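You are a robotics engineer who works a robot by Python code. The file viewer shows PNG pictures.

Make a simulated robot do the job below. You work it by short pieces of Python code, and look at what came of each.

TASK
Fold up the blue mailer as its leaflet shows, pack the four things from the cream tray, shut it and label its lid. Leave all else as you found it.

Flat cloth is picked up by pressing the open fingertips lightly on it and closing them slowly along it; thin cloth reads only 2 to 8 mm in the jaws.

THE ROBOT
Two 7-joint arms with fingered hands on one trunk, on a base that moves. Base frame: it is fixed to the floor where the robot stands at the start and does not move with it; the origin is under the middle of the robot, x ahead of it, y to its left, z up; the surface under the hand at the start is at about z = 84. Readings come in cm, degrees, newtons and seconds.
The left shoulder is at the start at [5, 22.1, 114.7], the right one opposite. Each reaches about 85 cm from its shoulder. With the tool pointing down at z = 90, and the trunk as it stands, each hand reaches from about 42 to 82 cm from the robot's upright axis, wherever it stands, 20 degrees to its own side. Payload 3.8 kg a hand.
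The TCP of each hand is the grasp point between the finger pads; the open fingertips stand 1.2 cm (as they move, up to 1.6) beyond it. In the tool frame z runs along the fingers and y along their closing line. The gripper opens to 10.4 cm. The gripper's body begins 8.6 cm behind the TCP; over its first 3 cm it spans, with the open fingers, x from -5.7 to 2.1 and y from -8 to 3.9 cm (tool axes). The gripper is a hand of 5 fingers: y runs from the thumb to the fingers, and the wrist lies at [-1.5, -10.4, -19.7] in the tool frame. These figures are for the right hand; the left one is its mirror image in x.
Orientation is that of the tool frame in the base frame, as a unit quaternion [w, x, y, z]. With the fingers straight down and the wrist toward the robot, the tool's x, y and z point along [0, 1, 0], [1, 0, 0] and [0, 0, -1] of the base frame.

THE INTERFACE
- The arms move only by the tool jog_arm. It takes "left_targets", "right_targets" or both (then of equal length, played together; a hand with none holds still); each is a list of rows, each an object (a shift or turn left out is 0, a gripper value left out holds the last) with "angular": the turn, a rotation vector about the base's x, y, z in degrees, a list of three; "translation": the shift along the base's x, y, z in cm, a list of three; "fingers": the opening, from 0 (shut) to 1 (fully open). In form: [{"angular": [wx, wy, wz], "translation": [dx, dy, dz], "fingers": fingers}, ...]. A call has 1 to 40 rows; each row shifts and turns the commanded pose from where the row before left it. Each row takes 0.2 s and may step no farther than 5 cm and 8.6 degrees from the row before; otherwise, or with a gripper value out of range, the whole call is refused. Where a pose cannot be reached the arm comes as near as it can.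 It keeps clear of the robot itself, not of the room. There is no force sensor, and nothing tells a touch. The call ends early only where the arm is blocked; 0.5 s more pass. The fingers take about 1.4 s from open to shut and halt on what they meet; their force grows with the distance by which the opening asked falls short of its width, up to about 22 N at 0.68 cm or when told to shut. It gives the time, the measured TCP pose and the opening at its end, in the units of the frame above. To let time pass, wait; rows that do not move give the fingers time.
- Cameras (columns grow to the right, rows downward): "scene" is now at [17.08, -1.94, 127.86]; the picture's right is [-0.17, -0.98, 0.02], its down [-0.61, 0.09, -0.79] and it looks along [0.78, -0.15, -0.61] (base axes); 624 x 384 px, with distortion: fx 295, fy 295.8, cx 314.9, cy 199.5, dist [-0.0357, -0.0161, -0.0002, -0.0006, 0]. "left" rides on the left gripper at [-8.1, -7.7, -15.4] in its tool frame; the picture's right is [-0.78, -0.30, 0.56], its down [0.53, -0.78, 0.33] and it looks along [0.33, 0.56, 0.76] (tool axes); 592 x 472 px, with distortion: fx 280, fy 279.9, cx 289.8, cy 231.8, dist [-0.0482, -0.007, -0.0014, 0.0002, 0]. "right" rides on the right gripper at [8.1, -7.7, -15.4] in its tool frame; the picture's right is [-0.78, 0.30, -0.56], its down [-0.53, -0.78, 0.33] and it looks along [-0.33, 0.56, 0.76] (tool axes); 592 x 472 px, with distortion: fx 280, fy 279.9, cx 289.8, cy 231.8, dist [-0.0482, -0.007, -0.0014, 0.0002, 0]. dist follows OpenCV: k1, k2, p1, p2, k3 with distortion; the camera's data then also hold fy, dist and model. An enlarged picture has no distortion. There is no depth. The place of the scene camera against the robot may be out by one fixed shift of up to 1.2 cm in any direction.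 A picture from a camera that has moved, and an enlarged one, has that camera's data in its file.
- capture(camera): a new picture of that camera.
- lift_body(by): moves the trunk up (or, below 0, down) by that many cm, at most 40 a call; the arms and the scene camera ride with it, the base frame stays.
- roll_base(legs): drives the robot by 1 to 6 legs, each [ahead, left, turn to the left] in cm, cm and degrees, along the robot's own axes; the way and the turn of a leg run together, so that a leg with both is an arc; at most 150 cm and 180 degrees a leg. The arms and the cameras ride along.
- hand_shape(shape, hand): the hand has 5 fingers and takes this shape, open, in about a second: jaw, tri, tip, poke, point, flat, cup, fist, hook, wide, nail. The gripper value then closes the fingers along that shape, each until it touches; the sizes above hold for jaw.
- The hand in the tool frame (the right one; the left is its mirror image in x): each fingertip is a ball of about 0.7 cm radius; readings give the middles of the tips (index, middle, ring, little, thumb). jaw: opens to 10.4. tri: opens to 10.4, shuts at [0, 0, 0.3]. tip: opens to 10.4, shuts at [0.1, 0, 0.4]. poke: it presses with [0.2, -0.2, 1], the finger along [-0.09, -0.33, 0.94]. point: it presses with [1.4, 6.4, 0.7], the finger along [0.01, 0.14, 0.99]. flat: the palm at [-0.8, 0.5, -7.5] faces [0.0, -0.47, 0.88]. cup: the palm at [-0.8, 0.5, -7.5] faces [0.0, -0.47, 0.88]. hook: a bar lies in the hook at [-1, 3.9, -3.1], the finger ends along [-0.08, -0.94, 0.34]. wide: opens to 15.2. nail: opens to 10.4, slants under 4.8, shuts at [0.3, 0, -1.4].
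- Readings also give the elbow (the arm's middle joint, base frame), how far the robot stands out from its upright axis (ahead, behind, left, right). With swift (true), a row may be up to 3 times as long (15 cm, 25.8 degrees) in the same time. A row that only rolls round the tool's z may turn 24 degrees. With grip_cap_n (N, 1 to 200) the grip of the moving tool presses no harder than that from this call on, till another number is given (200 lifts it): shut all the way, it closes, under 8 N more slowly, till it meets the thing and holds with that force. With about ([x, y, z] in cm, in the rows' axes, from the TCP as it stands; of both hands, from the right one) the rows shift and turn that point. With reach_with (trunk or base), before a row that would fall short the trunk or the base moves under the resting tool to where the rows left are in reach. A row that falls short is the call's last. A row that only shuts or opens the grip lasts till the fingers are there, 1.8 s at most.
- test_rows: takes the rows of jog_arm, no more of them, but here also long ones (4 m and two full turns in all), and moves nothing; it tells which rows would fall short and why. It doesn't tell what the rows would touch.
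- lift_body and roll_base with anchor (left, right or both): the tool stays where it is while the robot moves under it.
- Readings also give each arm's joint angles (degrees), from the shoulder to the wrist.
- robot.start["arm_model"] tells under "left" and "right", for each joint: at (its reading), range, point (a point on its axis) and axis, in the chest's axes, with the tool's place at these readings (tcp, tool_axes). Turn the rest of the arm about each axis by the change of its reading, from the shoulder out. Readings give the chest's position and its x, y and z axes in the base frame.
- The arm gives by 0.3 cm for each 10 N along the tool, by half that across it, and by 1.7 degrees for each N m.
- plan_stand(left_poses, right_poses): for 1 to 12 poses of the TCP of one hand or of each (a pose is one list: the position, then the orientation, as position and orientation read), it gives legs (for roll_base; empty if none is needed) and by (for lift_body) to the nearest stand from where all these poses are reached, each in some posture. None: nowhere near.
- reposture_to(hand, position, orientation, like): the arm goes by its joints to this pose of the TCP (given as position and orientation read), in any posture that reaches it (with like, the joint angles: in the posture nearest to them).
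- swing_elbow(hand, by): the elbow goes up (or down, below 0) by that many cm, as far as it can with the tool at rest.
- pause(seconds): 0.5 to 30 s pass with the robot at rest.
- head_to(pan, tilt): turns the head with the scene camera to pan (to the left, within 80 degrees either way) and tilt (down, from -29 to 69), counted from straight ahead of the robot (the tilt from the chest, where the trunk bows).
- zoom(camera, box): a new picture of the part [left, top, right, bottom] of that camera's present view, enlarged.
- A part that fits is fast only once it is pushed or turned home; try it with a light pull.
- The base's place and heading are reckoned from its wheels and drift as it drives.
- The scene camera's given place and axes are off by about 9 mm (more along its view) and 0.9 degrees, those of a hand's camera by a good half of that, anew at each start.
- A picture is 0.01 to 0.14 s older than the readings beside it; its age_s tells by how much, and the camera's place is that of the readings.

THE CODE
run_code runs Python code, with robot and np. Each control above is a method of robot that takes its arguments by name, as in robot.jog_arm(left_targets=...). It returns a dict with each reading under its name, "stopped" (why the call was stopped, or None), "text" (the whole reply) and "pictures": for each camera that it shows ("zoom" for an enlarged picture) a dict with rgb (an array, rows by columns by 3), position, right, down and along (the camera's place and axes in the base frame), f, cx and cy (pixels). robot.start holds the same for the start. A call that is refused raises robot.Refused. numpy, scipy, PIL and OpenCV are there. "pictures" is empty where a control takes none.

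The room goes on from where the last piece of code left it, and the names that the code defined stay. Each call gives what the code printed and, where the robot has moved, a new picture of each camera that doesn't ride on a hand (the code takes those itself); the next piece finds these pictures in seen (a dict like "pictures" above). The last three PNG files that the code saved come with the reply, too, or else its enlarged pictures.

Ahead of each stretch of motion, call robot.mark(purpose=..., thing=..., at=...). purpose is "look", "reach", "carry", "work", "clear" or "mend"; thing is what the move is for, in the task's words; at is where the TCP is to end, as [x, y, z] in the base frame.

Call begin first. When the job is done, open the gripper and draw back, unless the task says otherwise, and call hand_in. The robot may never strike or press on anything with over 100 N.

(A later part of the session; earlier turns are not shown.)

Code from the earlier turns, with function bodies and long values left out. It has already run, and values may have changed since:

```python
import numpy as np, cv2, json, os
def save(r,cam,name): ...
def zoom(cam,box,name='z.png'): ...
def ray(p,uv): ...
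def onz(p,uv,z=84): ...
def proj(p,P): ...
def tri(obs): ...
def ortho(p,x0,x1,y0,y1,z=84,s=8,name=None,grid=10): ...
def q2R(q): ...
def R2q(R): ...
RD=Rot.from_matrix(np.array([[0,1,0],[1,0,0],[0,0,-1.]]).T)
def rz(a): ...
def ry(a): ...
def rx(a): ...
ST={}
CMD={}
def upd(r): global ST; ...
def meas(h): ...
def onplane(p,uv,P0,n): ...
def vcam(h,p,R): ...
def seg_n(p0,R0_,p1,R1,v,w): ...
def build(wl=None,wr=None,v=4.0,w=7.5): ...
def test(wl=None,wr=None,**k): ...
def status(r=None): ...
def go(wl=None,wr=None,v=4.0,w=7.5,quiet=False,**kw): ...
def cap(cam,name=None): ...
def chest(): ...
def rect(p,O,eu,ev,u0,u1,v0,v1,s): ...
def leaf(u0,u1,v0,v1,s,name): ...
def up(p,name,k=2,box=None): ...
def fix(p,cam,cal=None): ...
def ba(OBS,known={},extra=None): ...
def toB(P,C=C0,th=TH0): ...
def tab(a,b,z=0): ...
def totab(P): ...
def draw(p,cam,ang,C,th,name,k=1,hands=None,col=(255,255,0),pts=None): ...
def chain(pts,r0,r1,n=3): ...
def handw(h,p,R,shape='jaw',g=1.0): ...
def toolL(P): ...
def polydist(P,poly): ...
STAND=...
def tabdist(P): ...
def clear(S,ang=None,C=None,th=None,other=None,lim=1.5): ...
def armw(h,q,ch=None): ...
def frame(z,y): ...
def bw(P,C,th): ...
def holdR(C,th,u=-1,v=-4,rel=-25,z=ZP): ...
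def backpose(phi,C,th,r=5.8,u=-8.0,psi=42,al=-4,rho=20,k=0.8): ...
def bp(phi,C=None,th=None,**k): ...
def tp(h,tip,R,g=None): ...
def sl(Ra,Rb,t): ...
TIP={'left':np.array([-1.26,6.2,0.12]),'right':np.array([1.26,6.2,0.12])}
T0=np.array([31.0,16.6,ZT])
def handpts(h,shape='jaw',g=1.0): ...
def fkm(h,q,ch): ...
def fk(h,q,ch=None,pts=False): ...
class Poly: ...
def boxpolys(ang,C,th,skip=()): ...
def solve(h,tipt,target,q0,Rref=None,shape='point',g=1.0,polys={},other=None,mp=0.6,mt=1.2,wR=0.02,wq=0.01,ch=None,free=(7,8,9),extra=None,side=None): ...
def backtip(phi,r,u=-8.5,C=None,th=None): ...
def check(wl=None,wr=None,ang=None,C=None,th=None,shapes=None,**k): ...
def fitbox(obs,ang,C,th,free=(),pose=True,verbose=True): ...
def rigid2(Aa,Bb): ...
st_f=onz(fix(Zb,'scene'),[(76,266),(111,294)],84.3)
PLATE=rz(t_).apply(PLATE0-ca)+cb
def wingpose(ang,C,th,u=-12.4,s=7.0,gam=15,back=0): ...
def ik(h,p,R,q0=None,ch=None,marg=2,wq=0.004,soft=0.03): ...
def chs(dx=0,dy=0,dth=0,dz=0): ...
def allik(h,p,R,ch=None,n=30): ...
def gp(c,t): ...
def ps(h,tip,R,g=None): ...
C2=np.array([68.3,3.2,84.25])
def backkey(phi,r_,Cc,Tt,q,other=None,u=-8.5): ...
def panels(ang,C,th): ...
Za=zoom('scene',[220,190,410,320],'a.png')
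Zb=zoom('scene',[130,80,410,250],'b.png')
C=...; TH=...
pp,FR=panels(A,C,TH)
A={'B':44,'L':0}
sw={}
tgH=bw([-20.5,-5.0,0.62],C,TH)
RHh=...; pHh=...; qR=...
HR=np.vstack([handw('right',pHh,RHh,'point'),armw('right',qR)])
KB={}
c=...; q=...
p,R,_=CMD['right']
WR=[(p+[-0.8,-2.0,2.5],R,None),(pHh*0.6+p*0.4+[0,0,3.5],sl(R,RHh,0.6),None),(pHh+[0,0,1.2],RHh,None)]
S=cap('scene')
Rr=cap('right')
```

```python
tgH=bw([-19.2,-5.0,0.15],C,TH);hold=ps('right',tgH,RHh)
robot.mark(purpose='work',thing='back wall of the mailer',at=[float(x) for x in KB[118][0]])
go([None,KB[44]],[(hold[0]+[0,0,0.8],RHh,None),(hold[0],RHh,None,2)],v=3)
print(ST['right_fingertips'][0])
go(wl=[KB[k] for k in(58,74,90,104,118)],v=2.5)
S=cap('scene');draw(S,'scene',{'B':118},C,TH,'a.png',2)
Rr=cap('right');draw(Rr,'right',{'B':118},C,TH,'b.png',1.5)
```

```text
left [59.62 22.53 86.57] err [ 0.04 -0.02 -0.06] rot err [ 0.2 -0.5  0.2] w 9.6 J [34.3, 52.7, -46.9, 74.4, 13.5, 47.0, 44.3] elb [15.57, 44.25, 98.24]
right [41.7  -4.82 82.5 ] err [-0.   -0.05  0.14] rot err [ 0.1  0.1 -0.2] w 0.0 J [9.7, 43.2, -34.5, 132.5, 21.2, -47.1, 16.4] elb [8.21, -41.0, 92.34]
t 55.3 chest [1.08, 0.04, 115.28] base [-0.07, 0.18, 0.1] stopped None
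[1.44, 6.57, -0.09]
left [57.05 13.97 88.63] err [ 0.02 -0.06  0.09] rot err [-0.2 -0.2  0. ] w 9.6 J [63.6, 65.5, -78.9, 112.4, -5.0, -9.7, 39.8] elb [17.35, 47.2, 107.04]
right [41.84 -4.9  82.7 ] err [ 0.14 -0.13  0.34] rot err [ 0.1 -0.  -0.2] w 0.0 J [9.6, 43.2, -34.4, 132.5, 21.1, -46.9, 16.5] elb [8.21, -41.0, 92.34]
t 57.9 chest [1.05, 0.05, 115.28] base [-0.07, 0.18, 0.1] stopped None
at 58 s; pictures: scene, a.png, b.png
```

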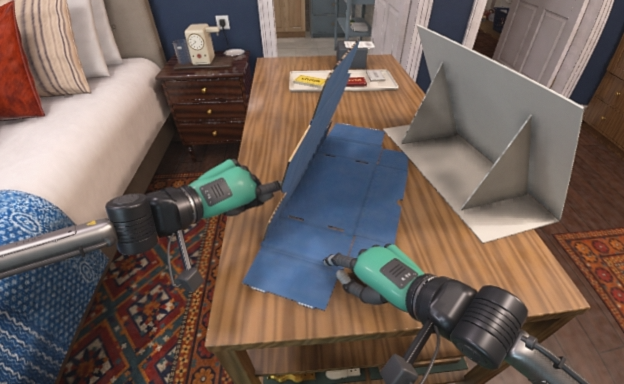

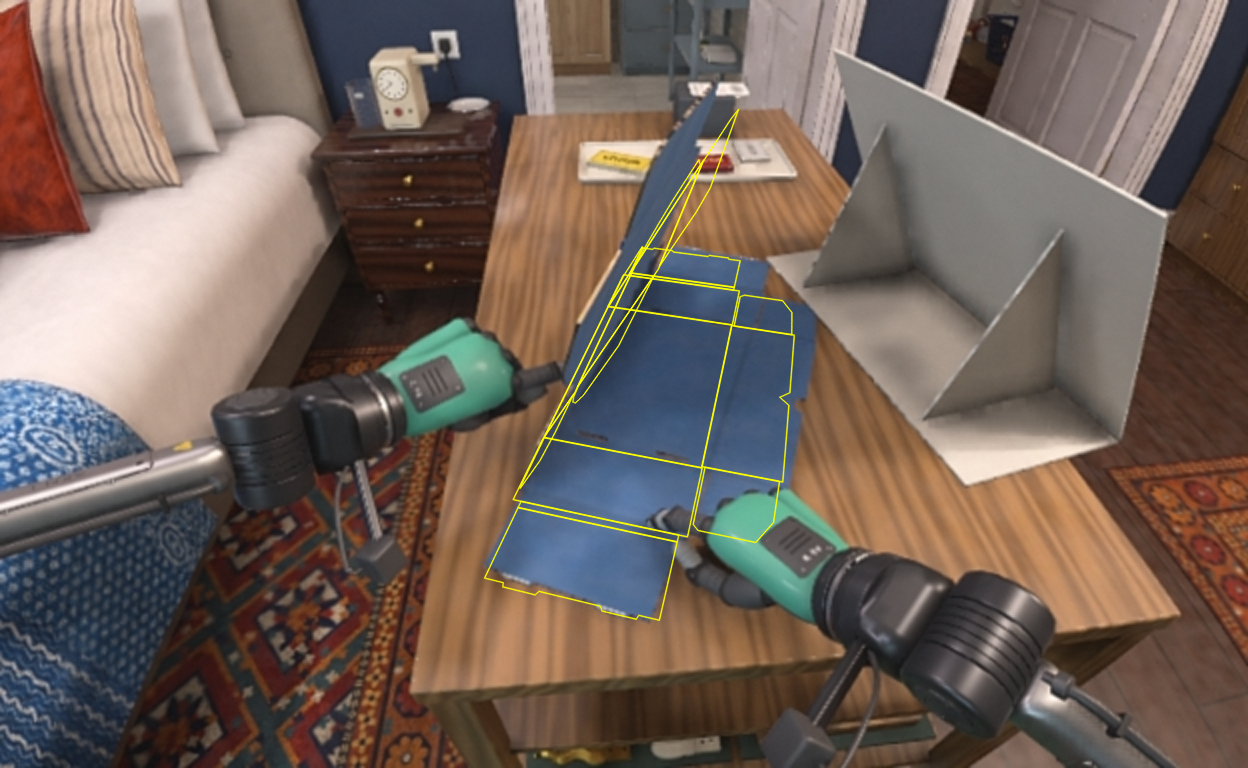

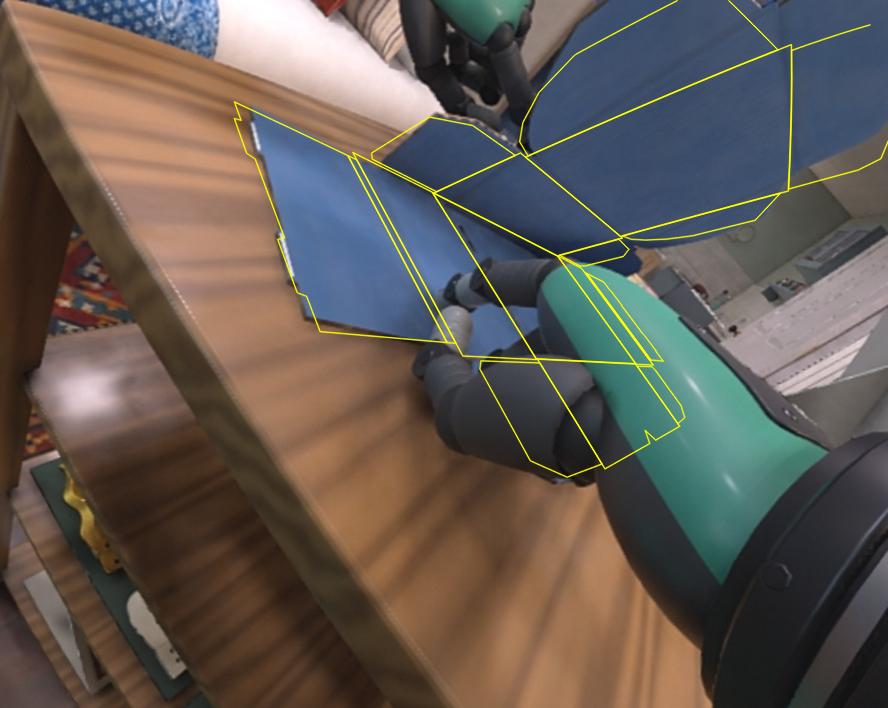

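```python
robot.mark(purpose='mend',thing='blue mailer',at=[float(x) for x in hold[0]])
go(wr=[(hold[0]+[0,0,-0.6],RHh,None,1)])
print(ST['right_fingertips'][0])
S=cap('scene');Za=zoom('scene',[230,200,410,320],'a.png');Zb=zoom('scene',[270,30,520,250],'b.png');Zc=zoom('scene',[330,110,440,190],'c.png')
```

```text
left [57.04 13.99 88.62] err [ 0.01 -0.04  0.08] rot err [-0.1 -0.1  0.2] w 9.6 J [63.7, 65.4, -79.0, 112.3, -4.8, -9.7, 39.7] elb [17.35, 47.2, 107.04]
right [41.66 -4.86 82.39] err [-0.04 -0.09  0.63] rot err [ 0.6 -0.6 -0.1] w 0.0 J [8.9, 43.3, -34.3, 132.1, 20.7, -45.5, 16.4] elb [7.87, -40.89, 92.23]
t 58.5 chest [1.03, 0.0, 115.28] base [-0.07, 0.18, 0.1] stopped None
[1.44, 6.36, -0.14]
at 58 s; pictures: scene, a.png, b.png, c.png
```

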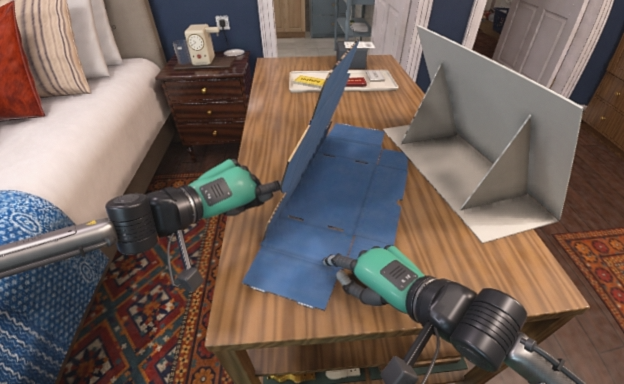

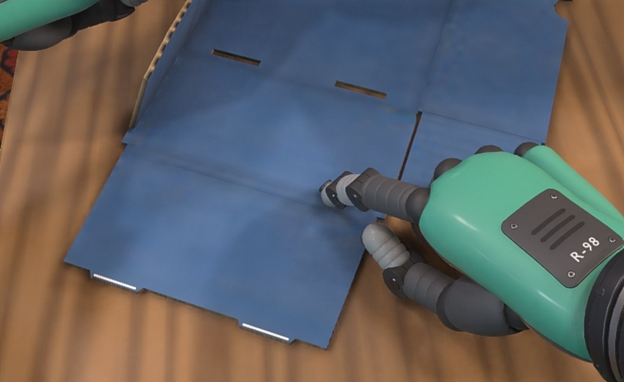

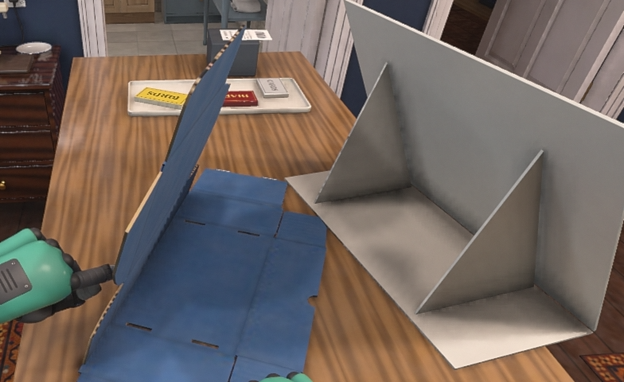

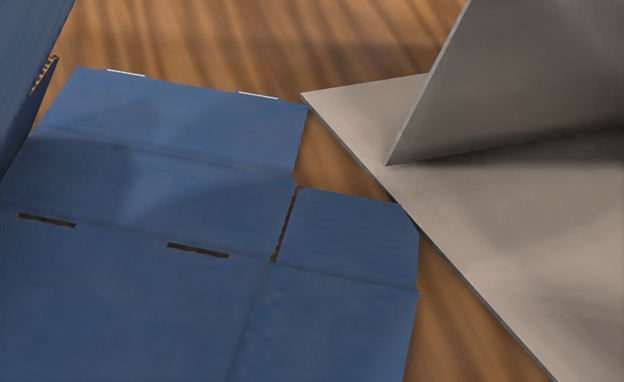

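```python
A,C,TH=fitbox([('scene',Za,[('IL',(7.1,7.1),(65,261)),('IL',(-7.1,7.1),(327,348)),('OL',(7.85,7.8),(122,142)),('bot',(-11.1,-5.65),(386,96)),('bot',(-11.1,5.65),(213,51))]),
 ('scene',Zc,[('IR',(-7.1,7.1),(77,67)),('IR',(7.1,7.1),(308,105)),('bot',(11.1,5.65),(19,214)),('bot',(11.1,-5.65),(228,256)),('eFR',3,(400,204))]),
 ('scene',Zb,[('WL',5,(161,172)),('WL',4,(126,232))])],{'B':112,'L':0},C,-16,['B'])
print(onz(fix(Zc,'scene'),[(300,93),(386,165)],84.3),st_f)
q=np.array(ST['left_joint angles']);KB={}
HR=np.vstack([handw('right',*meas('right'),'point'),armw('right',ST['right_joint angles'])])
for phi,r_ in[(60,9),(75,7.5),(90,7),(104,6.8),(122,6.8),(134,6.8),(146,6.8),(158,6.8),(168,6.8)]:
    Rref=rz(TH+3)*rx(0.55*phi)*rz(-42)*ry(6+phi*0.12)*rx(-20)*frame([1,0,0],[0,0,1])
    a={'B':phi};p,R,q,c=solve('left',TIP['left'],backtip(phi,r_,u=-8.7,C=C,th=TH),q,Rref,polys=boxpolys(a,C,TH),other=HR,mp=0.4,wR=0.03,wq=0.004);KB[phi]=(p,R,None)
    P=np.vstack([np.linspace(v,np.roll(v,1,0),8).reshape(-1,3) for k,v in panels(a,C,TH)[0].items() if k in('T','WL','WR','L')])
    print(phi,p,q.round(0),round(c,2),clear(np.vstack([handw('left',p,R,'point'),armw('left',q)]),a,C,TH,HR,lim=1.0),'|R',clear(HR,a,C,TH,lim=2.5),'|stand',min(Poly(v).d(P).min() for v in STAND.values()).round(1))
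print(toB(meas('left')[0]+meas('left')[1].apply(TIP['left']),C,TH))
```

```text
C [65.32 -0.92 84.25] th -16.4 {'B': np.float64(112.9), 'L': 0} res [ 0.  -0.2  0.2 -0.2 -0.  -0.2  0.1 -0.1  0.1 -0.2 -0.1  0.1 -0.   0.3 -0.1  0.1 -0.   0.1  0.1  0.3 -1.1  5.4  0.   4.4]
[[ 91.24 -15.18  84.3 ]
 [ 83.56 -19.    84.3 ]] [[ 91.32 -15.21  84.3 ]
 [ 83.77 -19.18  84.3 ]]
60 [57.77 19.72 91.03] [ 68.  66. -81. 121.  -2. -40.  29.] 7.66 B:0.8(idx8) L:-0.8(idx7) WL:-1.2(ring2) |R table:-0.2(idx9) eFL:1.1(ring4) OL:-0.4(idx9) SL:-0.4(idx9) IL:0.0(idx9) |stand 27.0
75 [56.68 16.18 88.15] [ 52.  61. -76. 119. -36. -46.  71.] 7.05 B:-0.4(idx7) eBL:-0.4(thumb9) L:-0.9(idx5) WL:-1.0(idx5) |R table:-0.2(idx9) eFL:1.1(ring4) OL:-0.4(idx9) SL:-0.4(idx9) IL:0.0(idx9) |stand 25.3
90 [58.22 15.34 88.21] [ 56.  64. -69. 103. -32.   7.  78.] 0.04 B:-0.0(idx9) L:0.1(idx8) WL:0.5(idx5) |R table:-0.2(idx9) eFL:1.1(ring4) OL:-0.4(idx9) SL:-0.4(idx9) IL:0.0(idx9) |stand 23.0
104 [58.12 14.   88.43] [ 59.  64. -73. 105. -36.   3.  75.] 0.0 B:-0.0(idx9) L:0.3(idx8) WL:0.6(idx6) |R table:-0.2(idx9) eFL:1.1(ring4) OL:-0.4(idx9) SL:-0.4(idx9) IL:0.0(idx9) |stand 19.7
122 [57.77 12.29 88.5 ] [ 70.  63. -87. 109. -32.  -6.  67.] 0.02 B:-0.0(idx9) L:0.3(idx9) WL:0.7(idx6) |R table:-0.2(idx9) eFL:1.1(ring4) OL:-0.4(idx9) SL:-0.4(idx9) IL:0.0(idx9) |stand 14.3
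134 [57.1  11.28 88.61] [ 80.  61. -97. 114. -10. -18.  43.] 0.03 B:-0.0(idx9) L:0.3(idx9) WL:0.7(idx6) |R table:-0.2(idx9) eFL:1.1(ring4) OL:-0.4(idx9) SL:-0.4(idx9) IL:0.0(idx9) |stand 11.1
146 [56.56 10.33 88.76] [  88.   57. -102.  117.    7.  -31.   25.] 0.01 B:-0.0(idx9) L:0.3(idx9) WL:0.8(idx6) |R table:-0.2(idx9) eFL:1.1(ring4) OL:-0.4(idx9) SL:-0.4(idx9) IL:0.0(idx9) |stand 8.6
158 [56.22  9.45 88.47] [  91.   52. -105.  118.   11.  -40.   19.] 0.0 B:-0.0(idx9) L:0.3(idx9) WL:0.9(idx6) |R table:-0.2(idx9) eFL:1.1(ring4) WL:2.1(lit1) OL:-0.4(idx9) SL:-0.4(idx9) IL:0.0(idx9) |stand 6.8
168 [55.96  8.82 88.02] [  92.   48. -107.  118.   11.  -47.   16.] 0.0 B:-0.0(idx9) L:0.3(idx9) WL:1.0(idx6) |R table:-0.2(idx9) eFL:1.1(ring4) WL:0.3(lit2) OL:-0.4(idx9) SL:-0.4(idx9) IL:0.0(idx9) |stand 5.8
[[-9.39  6.64  6.37]]
at 58 s; pictures: none, as the robot has not moved
```

```python
robot.mark(purpose='work',thing='back wall of the mailer',at=[float(x) for x in KB[146][0]])
go(wl=[KB[k] for k in(122,134,146)],v=1.2)
S=cap('scene');draw(S,'scene',{'B':146},C,TH,'a.png',2,pts=PLATE)
```

```text
left [56.59 10.47 89.26] err [0.03 0.14 0.5 ] rot err [-0.7 -0.9  0.3] w 9.6 J [83.2, 57.8, -97.3, 117.5, 7.4, -30.8, 22.6] elb [22.35, 45.46, 109.99]
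right [41.8  -4.87 82.37] err [ 0.1  -0.1   0.61] rot err [ 0.8 -0.7 -0.3] w 0.0 J [8.9, 43.2, -34.3, 132.0, 20.5, -45.3, 16.5] elb [7.87, -40.89, 92.23]
t 60.1 chest [0.76, 0.09, 115.34] base [-0.07, 0.19, 0.1] stopped None
at 60 s; pictures: scene, a.png
```

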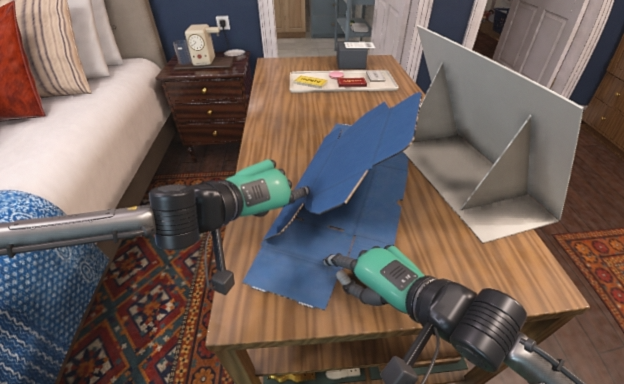

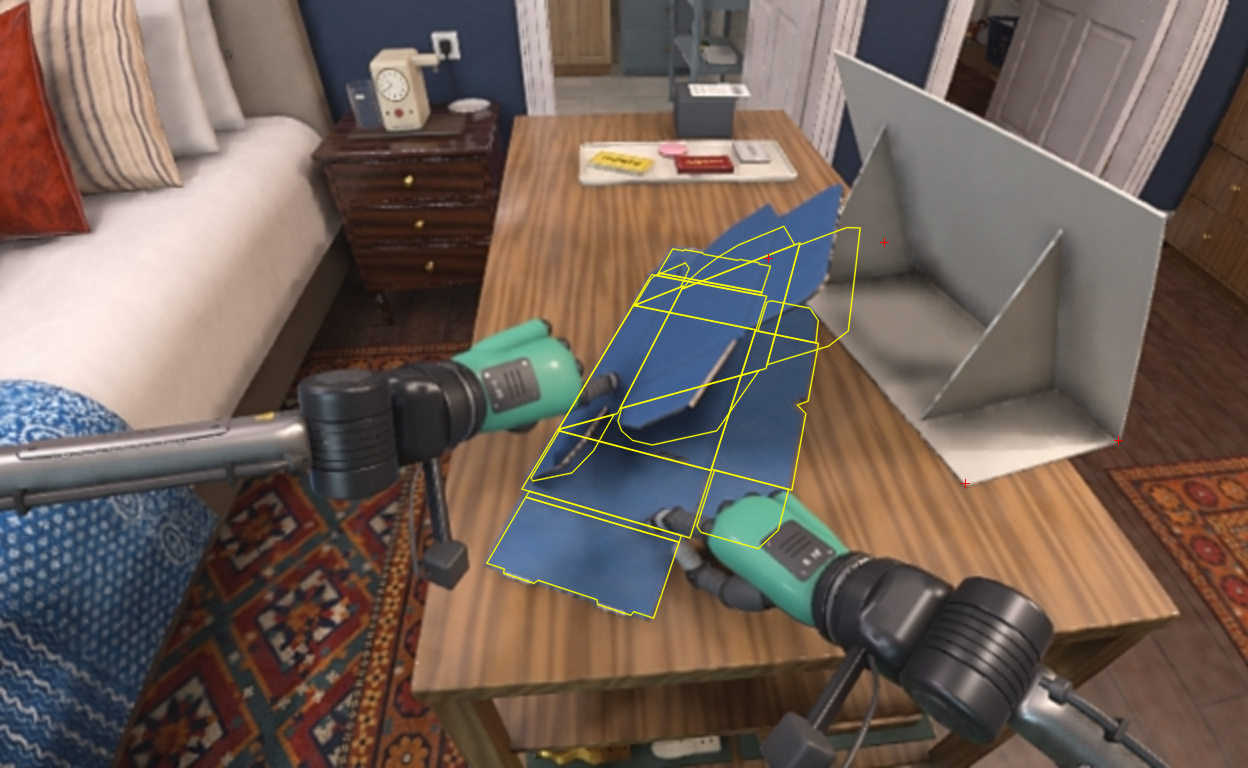

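```python
Zb=zoom('scene',[240,80,450,260]);draw(Zb,'scene',{'B':137},C,TH,'b.png',2)
Rr=cap('right');draw(Rr,'right',{'B':137},C,TH,'c.png',1.5)
print(ST['left_fingertips'][0],toB(meas('left')[0]+meas('left')[1].apply(ST['left_fingertips'][0]),C,TH))
q=np.array(ST['left_joint angles']);KBr={}
for phi,r_ in[(125,6.8),(110,6.8),(95,6.8),(80,7),(65,7.8),(52,9.5)]:
    Rref=rz(TH+3)*rx(0.55*phi)*rz(-42)*ry(6+phi*0.12)*rx(-20)*frame([1,0,0],[0,0,1])
    a={'B':phi};p,R,q,c=solve('left',TIP['left'],backtip(phi,r_,u=-8.7,C=C,th=TH),ik('left',backtip(phi,r_,u=-8.7,C=C,th=TH)-Rref.apply(TIP['left']),Rref,q)[0],Rref,polys=boxpolys(a,C,TH),other=HR,mp=0.4,wR=0.03,wq=0.004);KBr[phi]=(p,R,None)
    print(phi,p,q.round(0),round(c,2),clear(np.vstack([handw('left',p,R,'point'),armw('left',q)]),a,C,TH,HR,lim=1.5))
```

```text
[-1.04, 6.19, 0.02] [[-8.66  2.94  5.41]]
125 [57.3  12.13 89.08] [ 81.  62. -95. 112.  11. -15.  27.] 0.0 B:-0.0(idx9) eBL:1.2(idx6) L:0.3(idx8) WL:0.7(idx6)
110 [57.85 13.49 88.73] [ 71.  64. -85. 107.  11.  -3.  30.] 0.0 B:-0.0(idx9) eBL:1.1(idx5) L:0.3(idx8) WL:0.6(idx6)
95 [58.4  14.78 87.97] [ 61.  63. -76. 101.  16.   9.  28.] 0.0 B:-0.0(idx9) eBL:1.0(idx5) L:0.2(idx8) WL:0.6(idx6)
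80 [58.95 15.91 86.98] [ 56.  61. -73.  93.  20.  21.  29.] 0.0 B:-0.0(idx9) eBL:1.1(idx5) L:0.2(idx8) WL:0.5(idx6)
65 [59.57 17.08 86.14] [ 53.  58. -72.  83.  23.  35.  32.] 0.0 B:0.0(idx9) eBL:1.5(idx6) L:-0.0(idx9) WL:0.5(idx6)
52 [60.27 18.65 85.81] [ 52.  54. -72.  73.  26.  46.  36.] 0.01 B:1.2(idx9) L:-0.0(idx9) WL:0.5(idx6)
at 60 s; pictures: z.png, b.png, c.png
```

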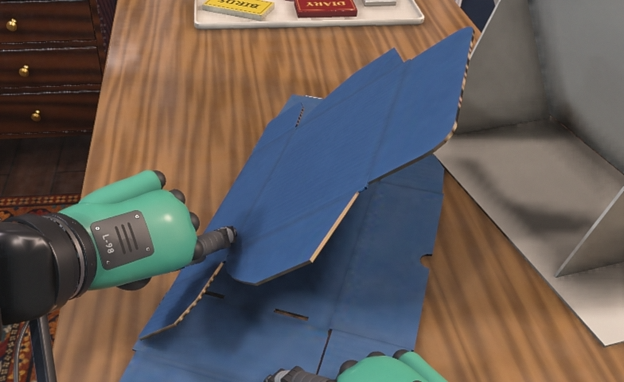

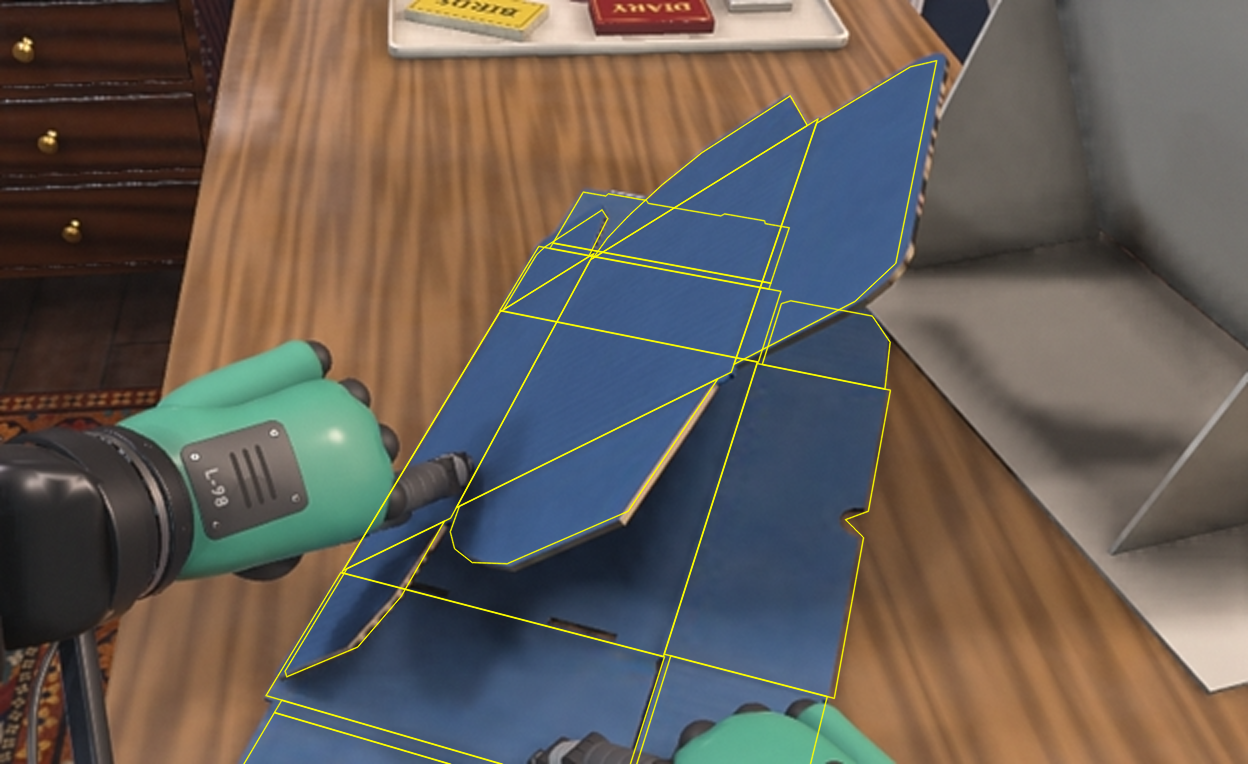

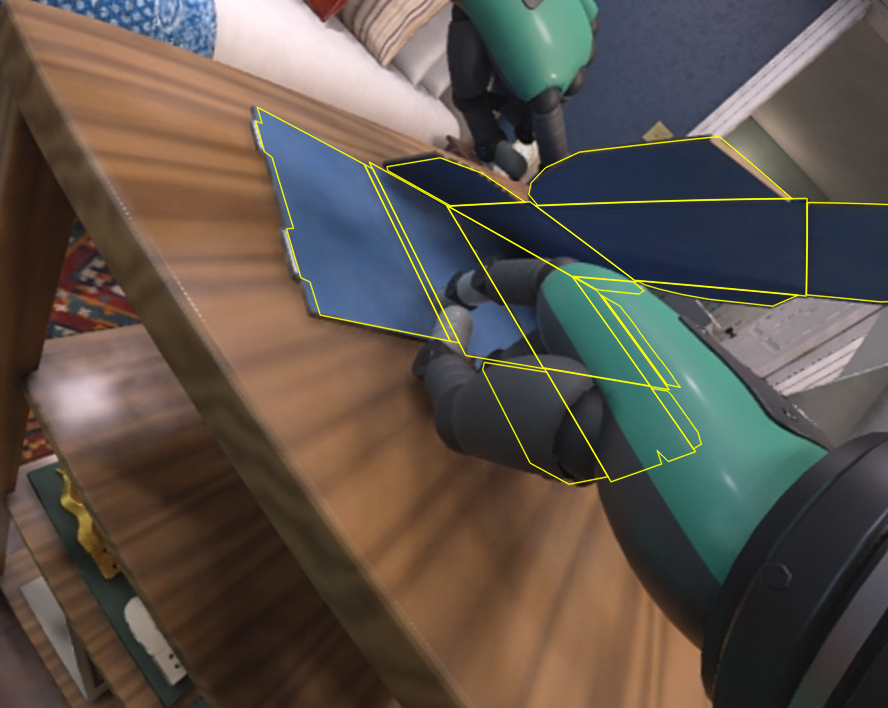

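```python
robot.mark(purpose='work',thing='back wall of the mailer',at=[float(x) for x in KBr[52][0]])
r=robot.pause(seconds=2);upd(r)
go(wl=list(KBr.values()),v=2.5)
S=cap('scene');draw(S,'scene',{'B':75},C,TH,'a.png',2,pts=PLATE)
Rr=cap('right');draw(Rr,'right',{'B':75},C,TH,'c.png',1.5)
```

```text
left [60.38 18.65 85.76] err [ 0.11 -0.   -0.05] rot err [ 0.  -0.1 -0.3] w 9.62 J [48.1, 53.1, -65.8, 73.8, 20.2, 45.2, 38.9] elb [18.89, 44.17, 100.71]
right [41.81 -4.82 82.39] err [ 0.11 -0.05  0.63] rot err [ 1.  -0.7 -0. ] w 9.61 J [8.8, 43.2, -34.3, 132.1, 20.6, -45.2, 16.5] elb [7.86, -40.92, 92.25]
t 65.0 chest [1.08, 0.12, 115.26] base [-0.07, 0.18, 0.1] stopped None
at 65 s; pictures: scene, a.png, c.png
```

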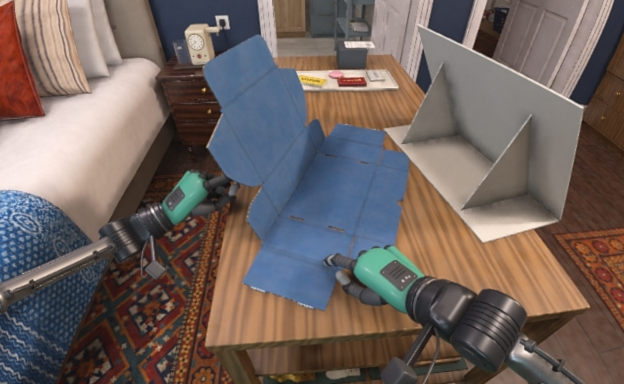

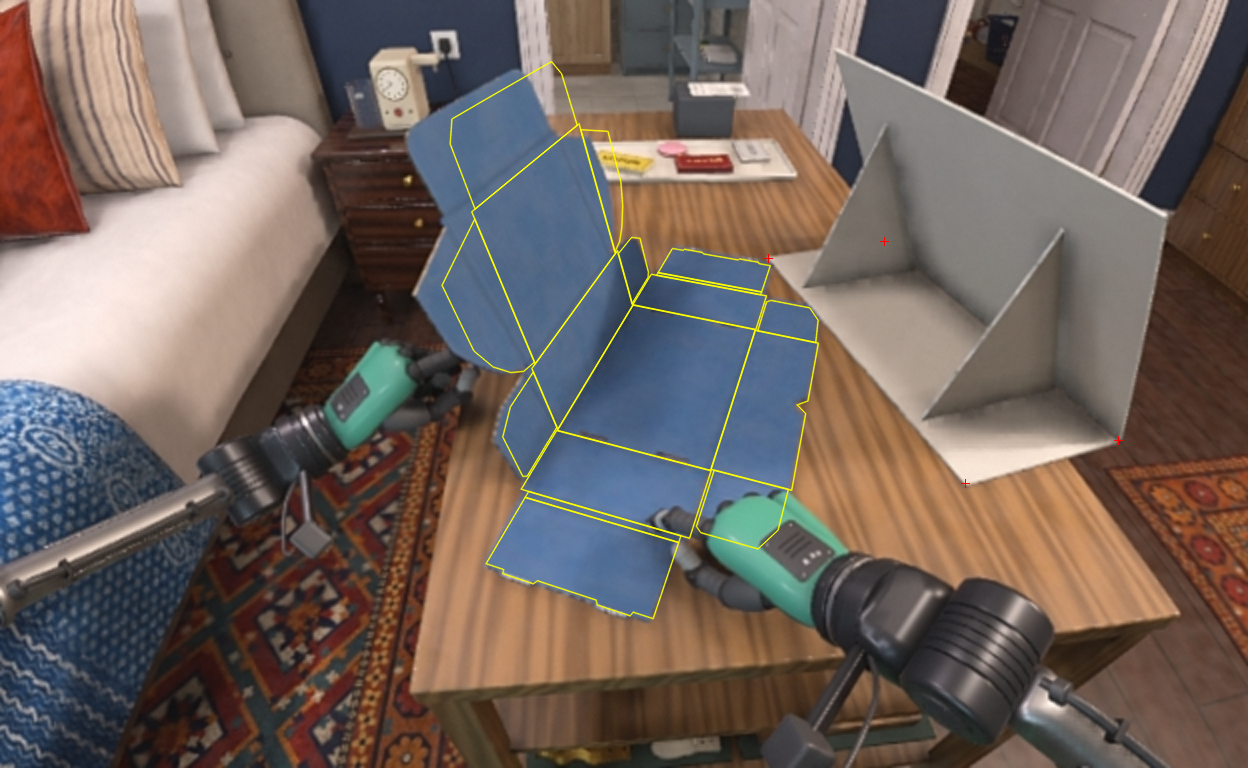

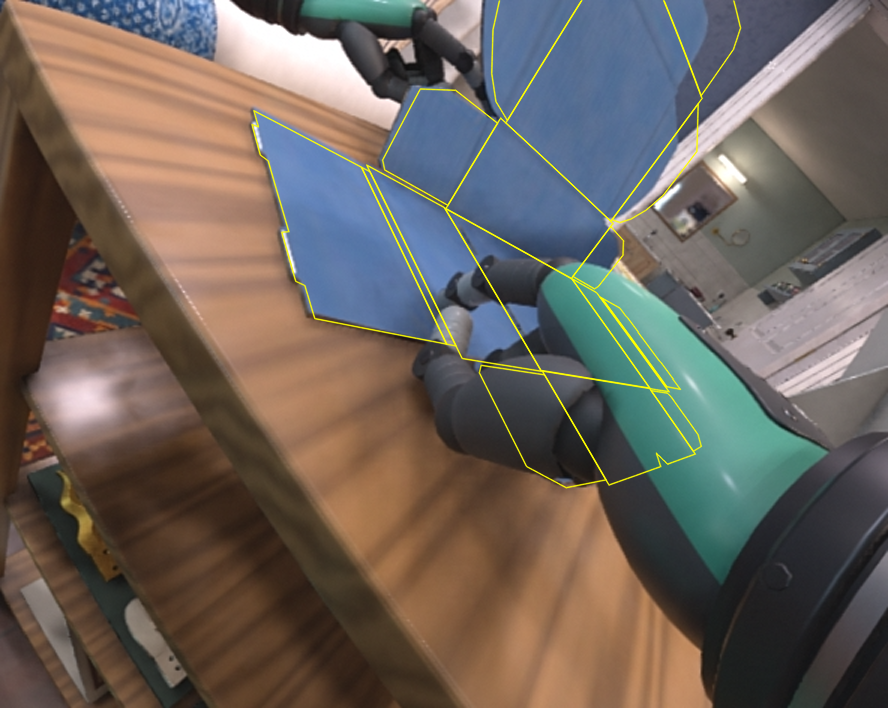

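```python
Zb=zoom('scene',[190,20,430,320])
A,C,TH=fitbox([('scene',S,[('WL',5,(207.5,146.5)),('WR',5,(297,70)),('IL',(7.1,7.1),(244,282)),('IL',(-7.1,7.1),(327,309)),('IR',(7.1,7.1),(385,132))]),('right',Rr,[('eBL',3,(274,57))])],{'B':68,'L':-1},C,TH,['B'],pose=False)
A={'B':68,'L':-1}
AT={'B':54,'L':-4,'tilt':11}
def ppt(ang,n,loc,C_=None,th=None):
    R,t=panels(ang,C if C_ is None else C_,TH if th is None else th)[1][n];return t+R.apply(loc)
def sol(h,tg,Rref,ang,q=None,other=None,shape='point',g=1,tipt=None,C_=None,th=None,skip=(),pr=True,**k):
    C_=C if C_ is None else C_;th=TH if th is None else th;tipt=TIP[h] if tipt is None else tipt
    q0=ik(h,np.array(tg)-Rref.apply(tipt),Rref,q,k.get('ch'))[0]
    polys={}
    for i,a in enumerate(ang if isinstance(ang,list) else [ang]): polys.update({n+str(i):o for n,o in boxpolys(a,C_,th,skip).items()})
    p,R,q,c=solve(h,tipt,np.array(tg),q0,Rref,shape=shape,g=g,polys=polys,other=other,**{**dict(mp=0.5,wR=0.03,wq=0.003),**k})
    W=np.vstack([handw(h,p,R,shape,g),armw(h,q,k.get('ch'))])
    if pr: print(h,'tip',np.round(tg,1),'q',q.round(0),'c',round(c,2),'dR',round(np.degrees((R*Rref.inv()).magnitude())),clear(W,ang[-1] if isinstance(ang,list) else ang,C_,th,other,lim=1.5))
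    return (p,R,None if shape=='point' else g),q,W
RLh=rz(-18)*ry(-22)*RD
kT0,qL,W=sol('left',ppt(A,'L',[-12,7.5,2.0]),rz(5)*ry(-35)*RD,A,q=[20,20,-10,110,0,-60,0])
kT1,qL,W1=sol('left',ppt(AT,'L',[-12,7.5,0.7]),kT0[1],AT,q=qL)
kH,qL,WH=sol('left',bw([-7.5,3.6,0.6],C,TH),RLh,[A,{**A,'F':137}],q=qL,free=(8,9))
def fronttip(phi,tilt=0,u=-4,r=5.7,d=None):
    a={**A,'F':phi}
    if tilt: a=dict(AT)
    if d is not None:
        E=ppt(a,'F',[-u,7.5,-0.25]);m=np.cross(d,rz(TH).apply([-1,0,0]));m*=np.sign(m[2])/np.linalg.norm(m);return E+2.2*d-0.9*m,a
    return ppt(a,'F',[-u,r,-0.95]),a
RF0=rz(TH+90-25)*ry(-40)*rx(0)*RD
dF=rz(TH).apply([0,np.cos(np.radians(42)),-np.sin(np.radians(42))])
print(ppt(AT,'F',[4,7.5,-0.25]))
qR=np.array(ST['right_joint angles']);KF={}
tg,a=fronttip(0,11,d=dF);tg[2]=max(tg[2]-0.6,85.1);KF['in'],qR,W=sol('right',tg,RF0,a,q=qR,other=W1,free=(5,6,7,8,9))
for phi in(32,45):
    tg,a=fronttip(phi,d=dF);KF[phi],qR,W=sol('right',tg,RF0,a,q=qR,other=WH,free=(5,6,7,8,9))
for phi in(60,78,96,112,125,135):
    tg,a=fronttip(phi);KF[phi],qR,W=sol('right',tg,rz(TH+90-25)*ry(-40+(phi-45)*0.12)*RD,a,q=qR,other=WH)
```

```text
C [65.31 -0.93 84.25] th -16.4 {'B': np.float64(68.3), 'L': -1} res [ 0.1 -0.4 -0.8 -0.6 -0.2 -0.1 -0.1 -0.  -0.1  0.1  0.2  0.1]
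left tip [57.1 13.7 99. ] q [  9.  -0. -21. 133. -31. -69.  22.] c 0.01 dR 5 WL:0.4(ring3)
left tip [59.1 20.5 94.7] q [  8.   4. -12. 129. -26. -66.  22.] c 0.02 dR 5 L:0.6(idx9) WL:-0.0(idx9)
left tip [59.1  4.6 84.8] q [ 13.  12. -20. 115.   8. -56.   7.] c 17.26 dR 1 table:0.1(idx9) bot:-0.1(idx9) B:-0.4(lit3) eBL:-1.0(lit3) WL:0.5(lit0) OL:0.5(thumb6)
[ 57.29 -14.07  88.41]
right tip [ 57.6 -13.1  85.7] q [ 69.  65. -84.  93. -36.  25. 105.] c 0.27 dR 16 table:1.0(idx9) F:-0.0(idx5)
right tip [ 57.7 -12.5  85.9] q [ 53.  62. -64.  94. -51.  27. 115.] c 0.2 dR 14 table:1.1(thumb3) F:-0.3(idx5)
right tip [ 58.  -11.6  87.2] q [ 38.  59. -49.  95. -46.  23. 105.] c 0.03 dR 5 table:1.1(thumb3) F:-0.0(idx6)
right tip [ 58.2 -10.8  88.7] q [ 34.  58. -45.  98. -44.  20. 100.] c 0.0 dR 2 F:-0.0(idx9)
right tip [58.7 -9.3 89.6] q [ 47.  61. -58. 101. -54.  15. 115.] c 0.0 dR 0 F:-0.0(idx9)
right tip [59.2 -7.6 90. ] q [ 58.  61. -70. 101. -63.  12. 129.] c 0.0 dR 0 F:-0.0(idx9)
right tip [59.6 -6.1 89.9] q [ 67.  60. -80. 101. -72.  10. 141.] c 0.0 dR 0 F:-0.0(idx9)
right tip [60.  -4.9 89.5] q [ 73.  58. -87. 101. -81.   9. 153.] c 0.0 dR 0 F:-0.0(idx9)
right tip [60.2 -4.1 89. ] q [ 76.  56. -90. 100. -88.   9. 161.] c 0.0 dR 0 F:-0.0(idx9)
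at 65 s; pictures: z.png
```

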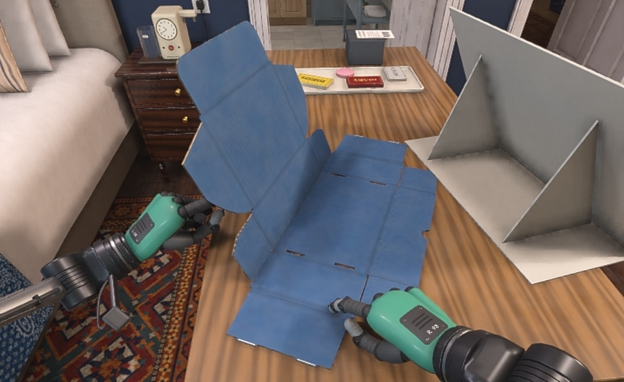

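```python
kH,qL,WH=sol('left',bw([-7.5,1.3,0.6],C,TH),rz(-15)*ry(-18)*rx(6)*RD,[A,{**A,'F':137}],q=qL,free=(8,9))
qR=np.array(ST['right_joint angles']);KF={}
tg,a=fronttip(0,11,d=dF);tg[2]=max(tg[2]-0.6,85.1);KF['in'],qR,W=sol('right',tg,RF0,a,q=qR,other=W1,free=(5,6,7,8,9))
for phi in(36,48):
    tg,a=fronttip(phi,d=dF);KF[phi],qR,W=sol('right',tg,RF0,a,q=qR,other=WH,free=(5,6,7,8,9))
for phi in(62,78,96,112,125,137):
    tg,a=fronttip(phi);KF[phi],qR,W=sol('right',tg,rz(TH+90-28)*ry(-40+(phi-45)*0.25)*RD,a,q=qR,other=WH)
pin,Rin,_=KF['in'];vdir=rz(TH).apply([0,1,0])
p,R,_=CMD['right'];pl_,Rl_,_=CMD['left']
kR0=(pin-vdir*4.2+[0,0,0.3],Rin,None)
WR=[(p+[0,-1.5,3.0],R,None),(kR0[0]*0.6+p*0.4+[0,-1,3],sl(R,Rin,0.6),None),kR0,None]
tipL=pl_+Rl_.apply(TIP['left']);print(toB(tipL,C,TH))
WL=[ps('left',bw([-18.5,17,9],C,TH),sl(Rl_,kT0[1],0.15)),ps('left',bw([-21.5,13.5,12.5],C,TH),sl(Rl_,kT0[1],0.5)),ps('left',bw([-19,10.5,14.5],C,TH),sl(Rl_,kT0[1],0.9)),kT0]
check(WL,WR,A,C,TH,lim=1.5);test(WL+[kT1],WR+[None]);test(wr=WR+list(KF.values()));
```

```text
left tip [58.5  2.4 84.8] q [ 15.   4. -26. 115. -10. -67.  12.] c 0.01 dR 1 table:0.1(idx9) bot:-0.1(idx9) OL:1.0(thumb6)
right tip [ 57.6 -13.1  85.7] q [ 69.  65. -84.  93. -36.  25. 105.] c 0.27 dR 16 table:1.0(idx9) F:-0.0(idx5)
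right tip [ 57.8 -12.3  86.3] q [ 52.  63. -64.  94. -44.  25. 108.] c 0.12 dR 11 table:1.1(thumb3) F:-0.2(idx5)
right tip [ 58.1 -11.3  87.5] q [ 40.  60. -52.  96. -39.  21.  98.] c 0.01 dR 3 table:1.2(thumb3) F:-0.0(idx9)
right tip [ 58.3 -10.7  88.8] q [ 43.  63. -57. 101. -40.  12. 102.] c 0.01 dR 2 F:-0.0(idx9)
right tip [58.7 -9.3 89.6] q [ 78.  65. -94. 105. -44.   4. 118.] c 0.0 dR 0 F:-0.0(idx9)
right tip [59.2 -7.6 90. ] q [ 103.   59. -121.  105.  -37.   -1.  122.] c 0.0 dR 0 F:-0.0(idx9)
right tip [59.6 -6.1 89.9] q [ 115.   52. -133.  105.  -31.   -3.  125.] c 0.0 dR 0 F:-0.0(idx9)
right tip [60.  -4.9 89.5] q [ 118.   46. -137.  103.  -26.   -2.  125.] c 0.0 dR 1 F:-0.0(idx9)
right tip [60.3 -3.9 88.8] q [ 118.   43. -137.  101.  -22.   -1.  124.] c 0.0 dR 2 F:-0.0(idx9)
[[-8.7 14.4  6.9]]
0 right [41.7 -5.3 82.8]  table:0.1(idx9) eFL:1.4(mid3) OL:-0.1(idx9) SL:-0.1(idx9) IL:0.3(idx9)
1 right [41.7 -5.8 83.8]  table:1.1(idx9) OL:0.9(idx9) SL:0.9(idx9) IL:1.2(idx9)
7 left [44.9 19.3 92.9] [ 25.  88. -55. 142. 135.  45. -66.] IK0.5/1.2 
8 left [44.9 18.  93.7] [ 26.  80. -54. 142. 144.  52. -77.] IK1.8/3.5 
9 left [44.9 16.7 94.4] [ 29.  66. -55. 142. 153.  67. -94.] IK2.8/3.2 
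10 left [44.9 15.4 95.1] [  33.   51.  -55.  142.  158.   86. -108.] IK2.3/4.2 
10 right [ 54.  -22.3  83.3]  table:1.3(idx9)
11 right [ 54.  -22.3  83.3]  table:1.3(idx9)
12 left [51.8 14.1 95.6] [  28.   34.  -39.  133.  161.   84. -125.] WL:0.4(ring3)
12 right [ 54.  -22.3  83.3] [ 24.  52. -21.  93. 105. -49. -58.] table:1.3(idx9)
15 rows: left hand would fall short: row 9, 10, 11 (row 9: joint 4 at its end (1 is at the shoulder); short by 1.3 cm and 5.0 degrees; another posture of the arm reaches the last pose; with reach_with the robot looks for a place from which the rows are in reach)
left fingertips at the last pose, as now bent (base frame): [[59.2, 20.2, 94.8], [50.0, 20.4, 96.3], [49.1, 21.7, 96.7], [48.7, 22.8, 97.2], [55.3, 18.8, 95.3]]
right fingertips at the last pose, as now bent (base frame): [[56.4, -17.2, 86.2], [53.3, -25.7, 88.2], [54.2, -27.0, 88.5], [55.1, -27.9, 88.8], [53.7, -20.2, 87.3]]
20 rows: every row is in reach
right fingertips at the last pose, as now bent (base frame): [[60.2, -4.0, 89.0], [56.2, -11.7, 92.2], [57.0, -13.1, 92.6], [57.8, -14.0, 93.0], [57.3, -6.5, 90.6]]
at 65 s; pictures: scene
```

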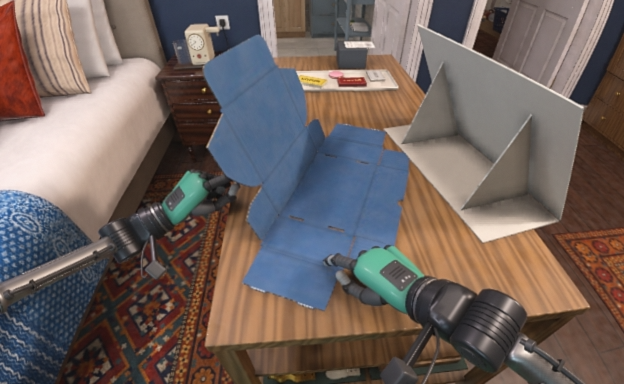

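```python
p,R,_=CMD['right']
robot.mark(purpose='clear',thing='blue mailer',at=[float(x) for x in p+[5,-12,5]])
go(wr=[(p+[0.5,-1.5,2.5],R,None),(p+[7,-13,6],sl(R,Rin,0.45),None)],quiet=True)
def roll(legs,**k):
    before={h:meas(h) for h in('left','right')};r=robot.roll_base(legs=legs,**k);upd(r)
    if r['stopped']: print('STOPPED',r['text'][:500])
    for h in before:
        p,R=meas(h);e=before[h][0]-CMD[h][0]
        Q=R*before[h][1].inv();CMD[h]=[p-Q.apply(np.clip(e,-0.15,0.15)),Q*CMD[h][1],CMD[h][2]]
    status();return r
robot.mark(purpose='reach',thing='blue mailer',at=[float(x) for x in CMD['left'][0]+[-10,3,0]])
r=roll([[-10,3,0]])
S=cap('scene');draw(S,'scene',A,C,TH,'a.png',2,pts=np.vstack([PLATE,T0,tab(0,-59.3)]))
```

```text
left [50.54 21.55 85.66] err [ 0.15 -0.15 -0.09] rot err [ 0.1 -0.1 -0.1] w 9.62 J [48.1, 53.2, -65.8, 73.9, 20.2, 45.0, 38.9] elb [8.83, 46.85, 100.67]
right [ 38.7  -15.02  87.89] err [ 0.11 -0.15  0.15] rot err [-0.1  0.2 -0.1] w 9.61 J [20.4, 69.8, -27.1, 119.5, 83.1, -29.9, -18.8] elb [0.19, -46.06, 104.36]
t 68.4 chest [-8.8, 2.94, 115.3] base [-10.09, 3.2, 0.2] stopped None
at 68 s; pictures: scene, a.png
```

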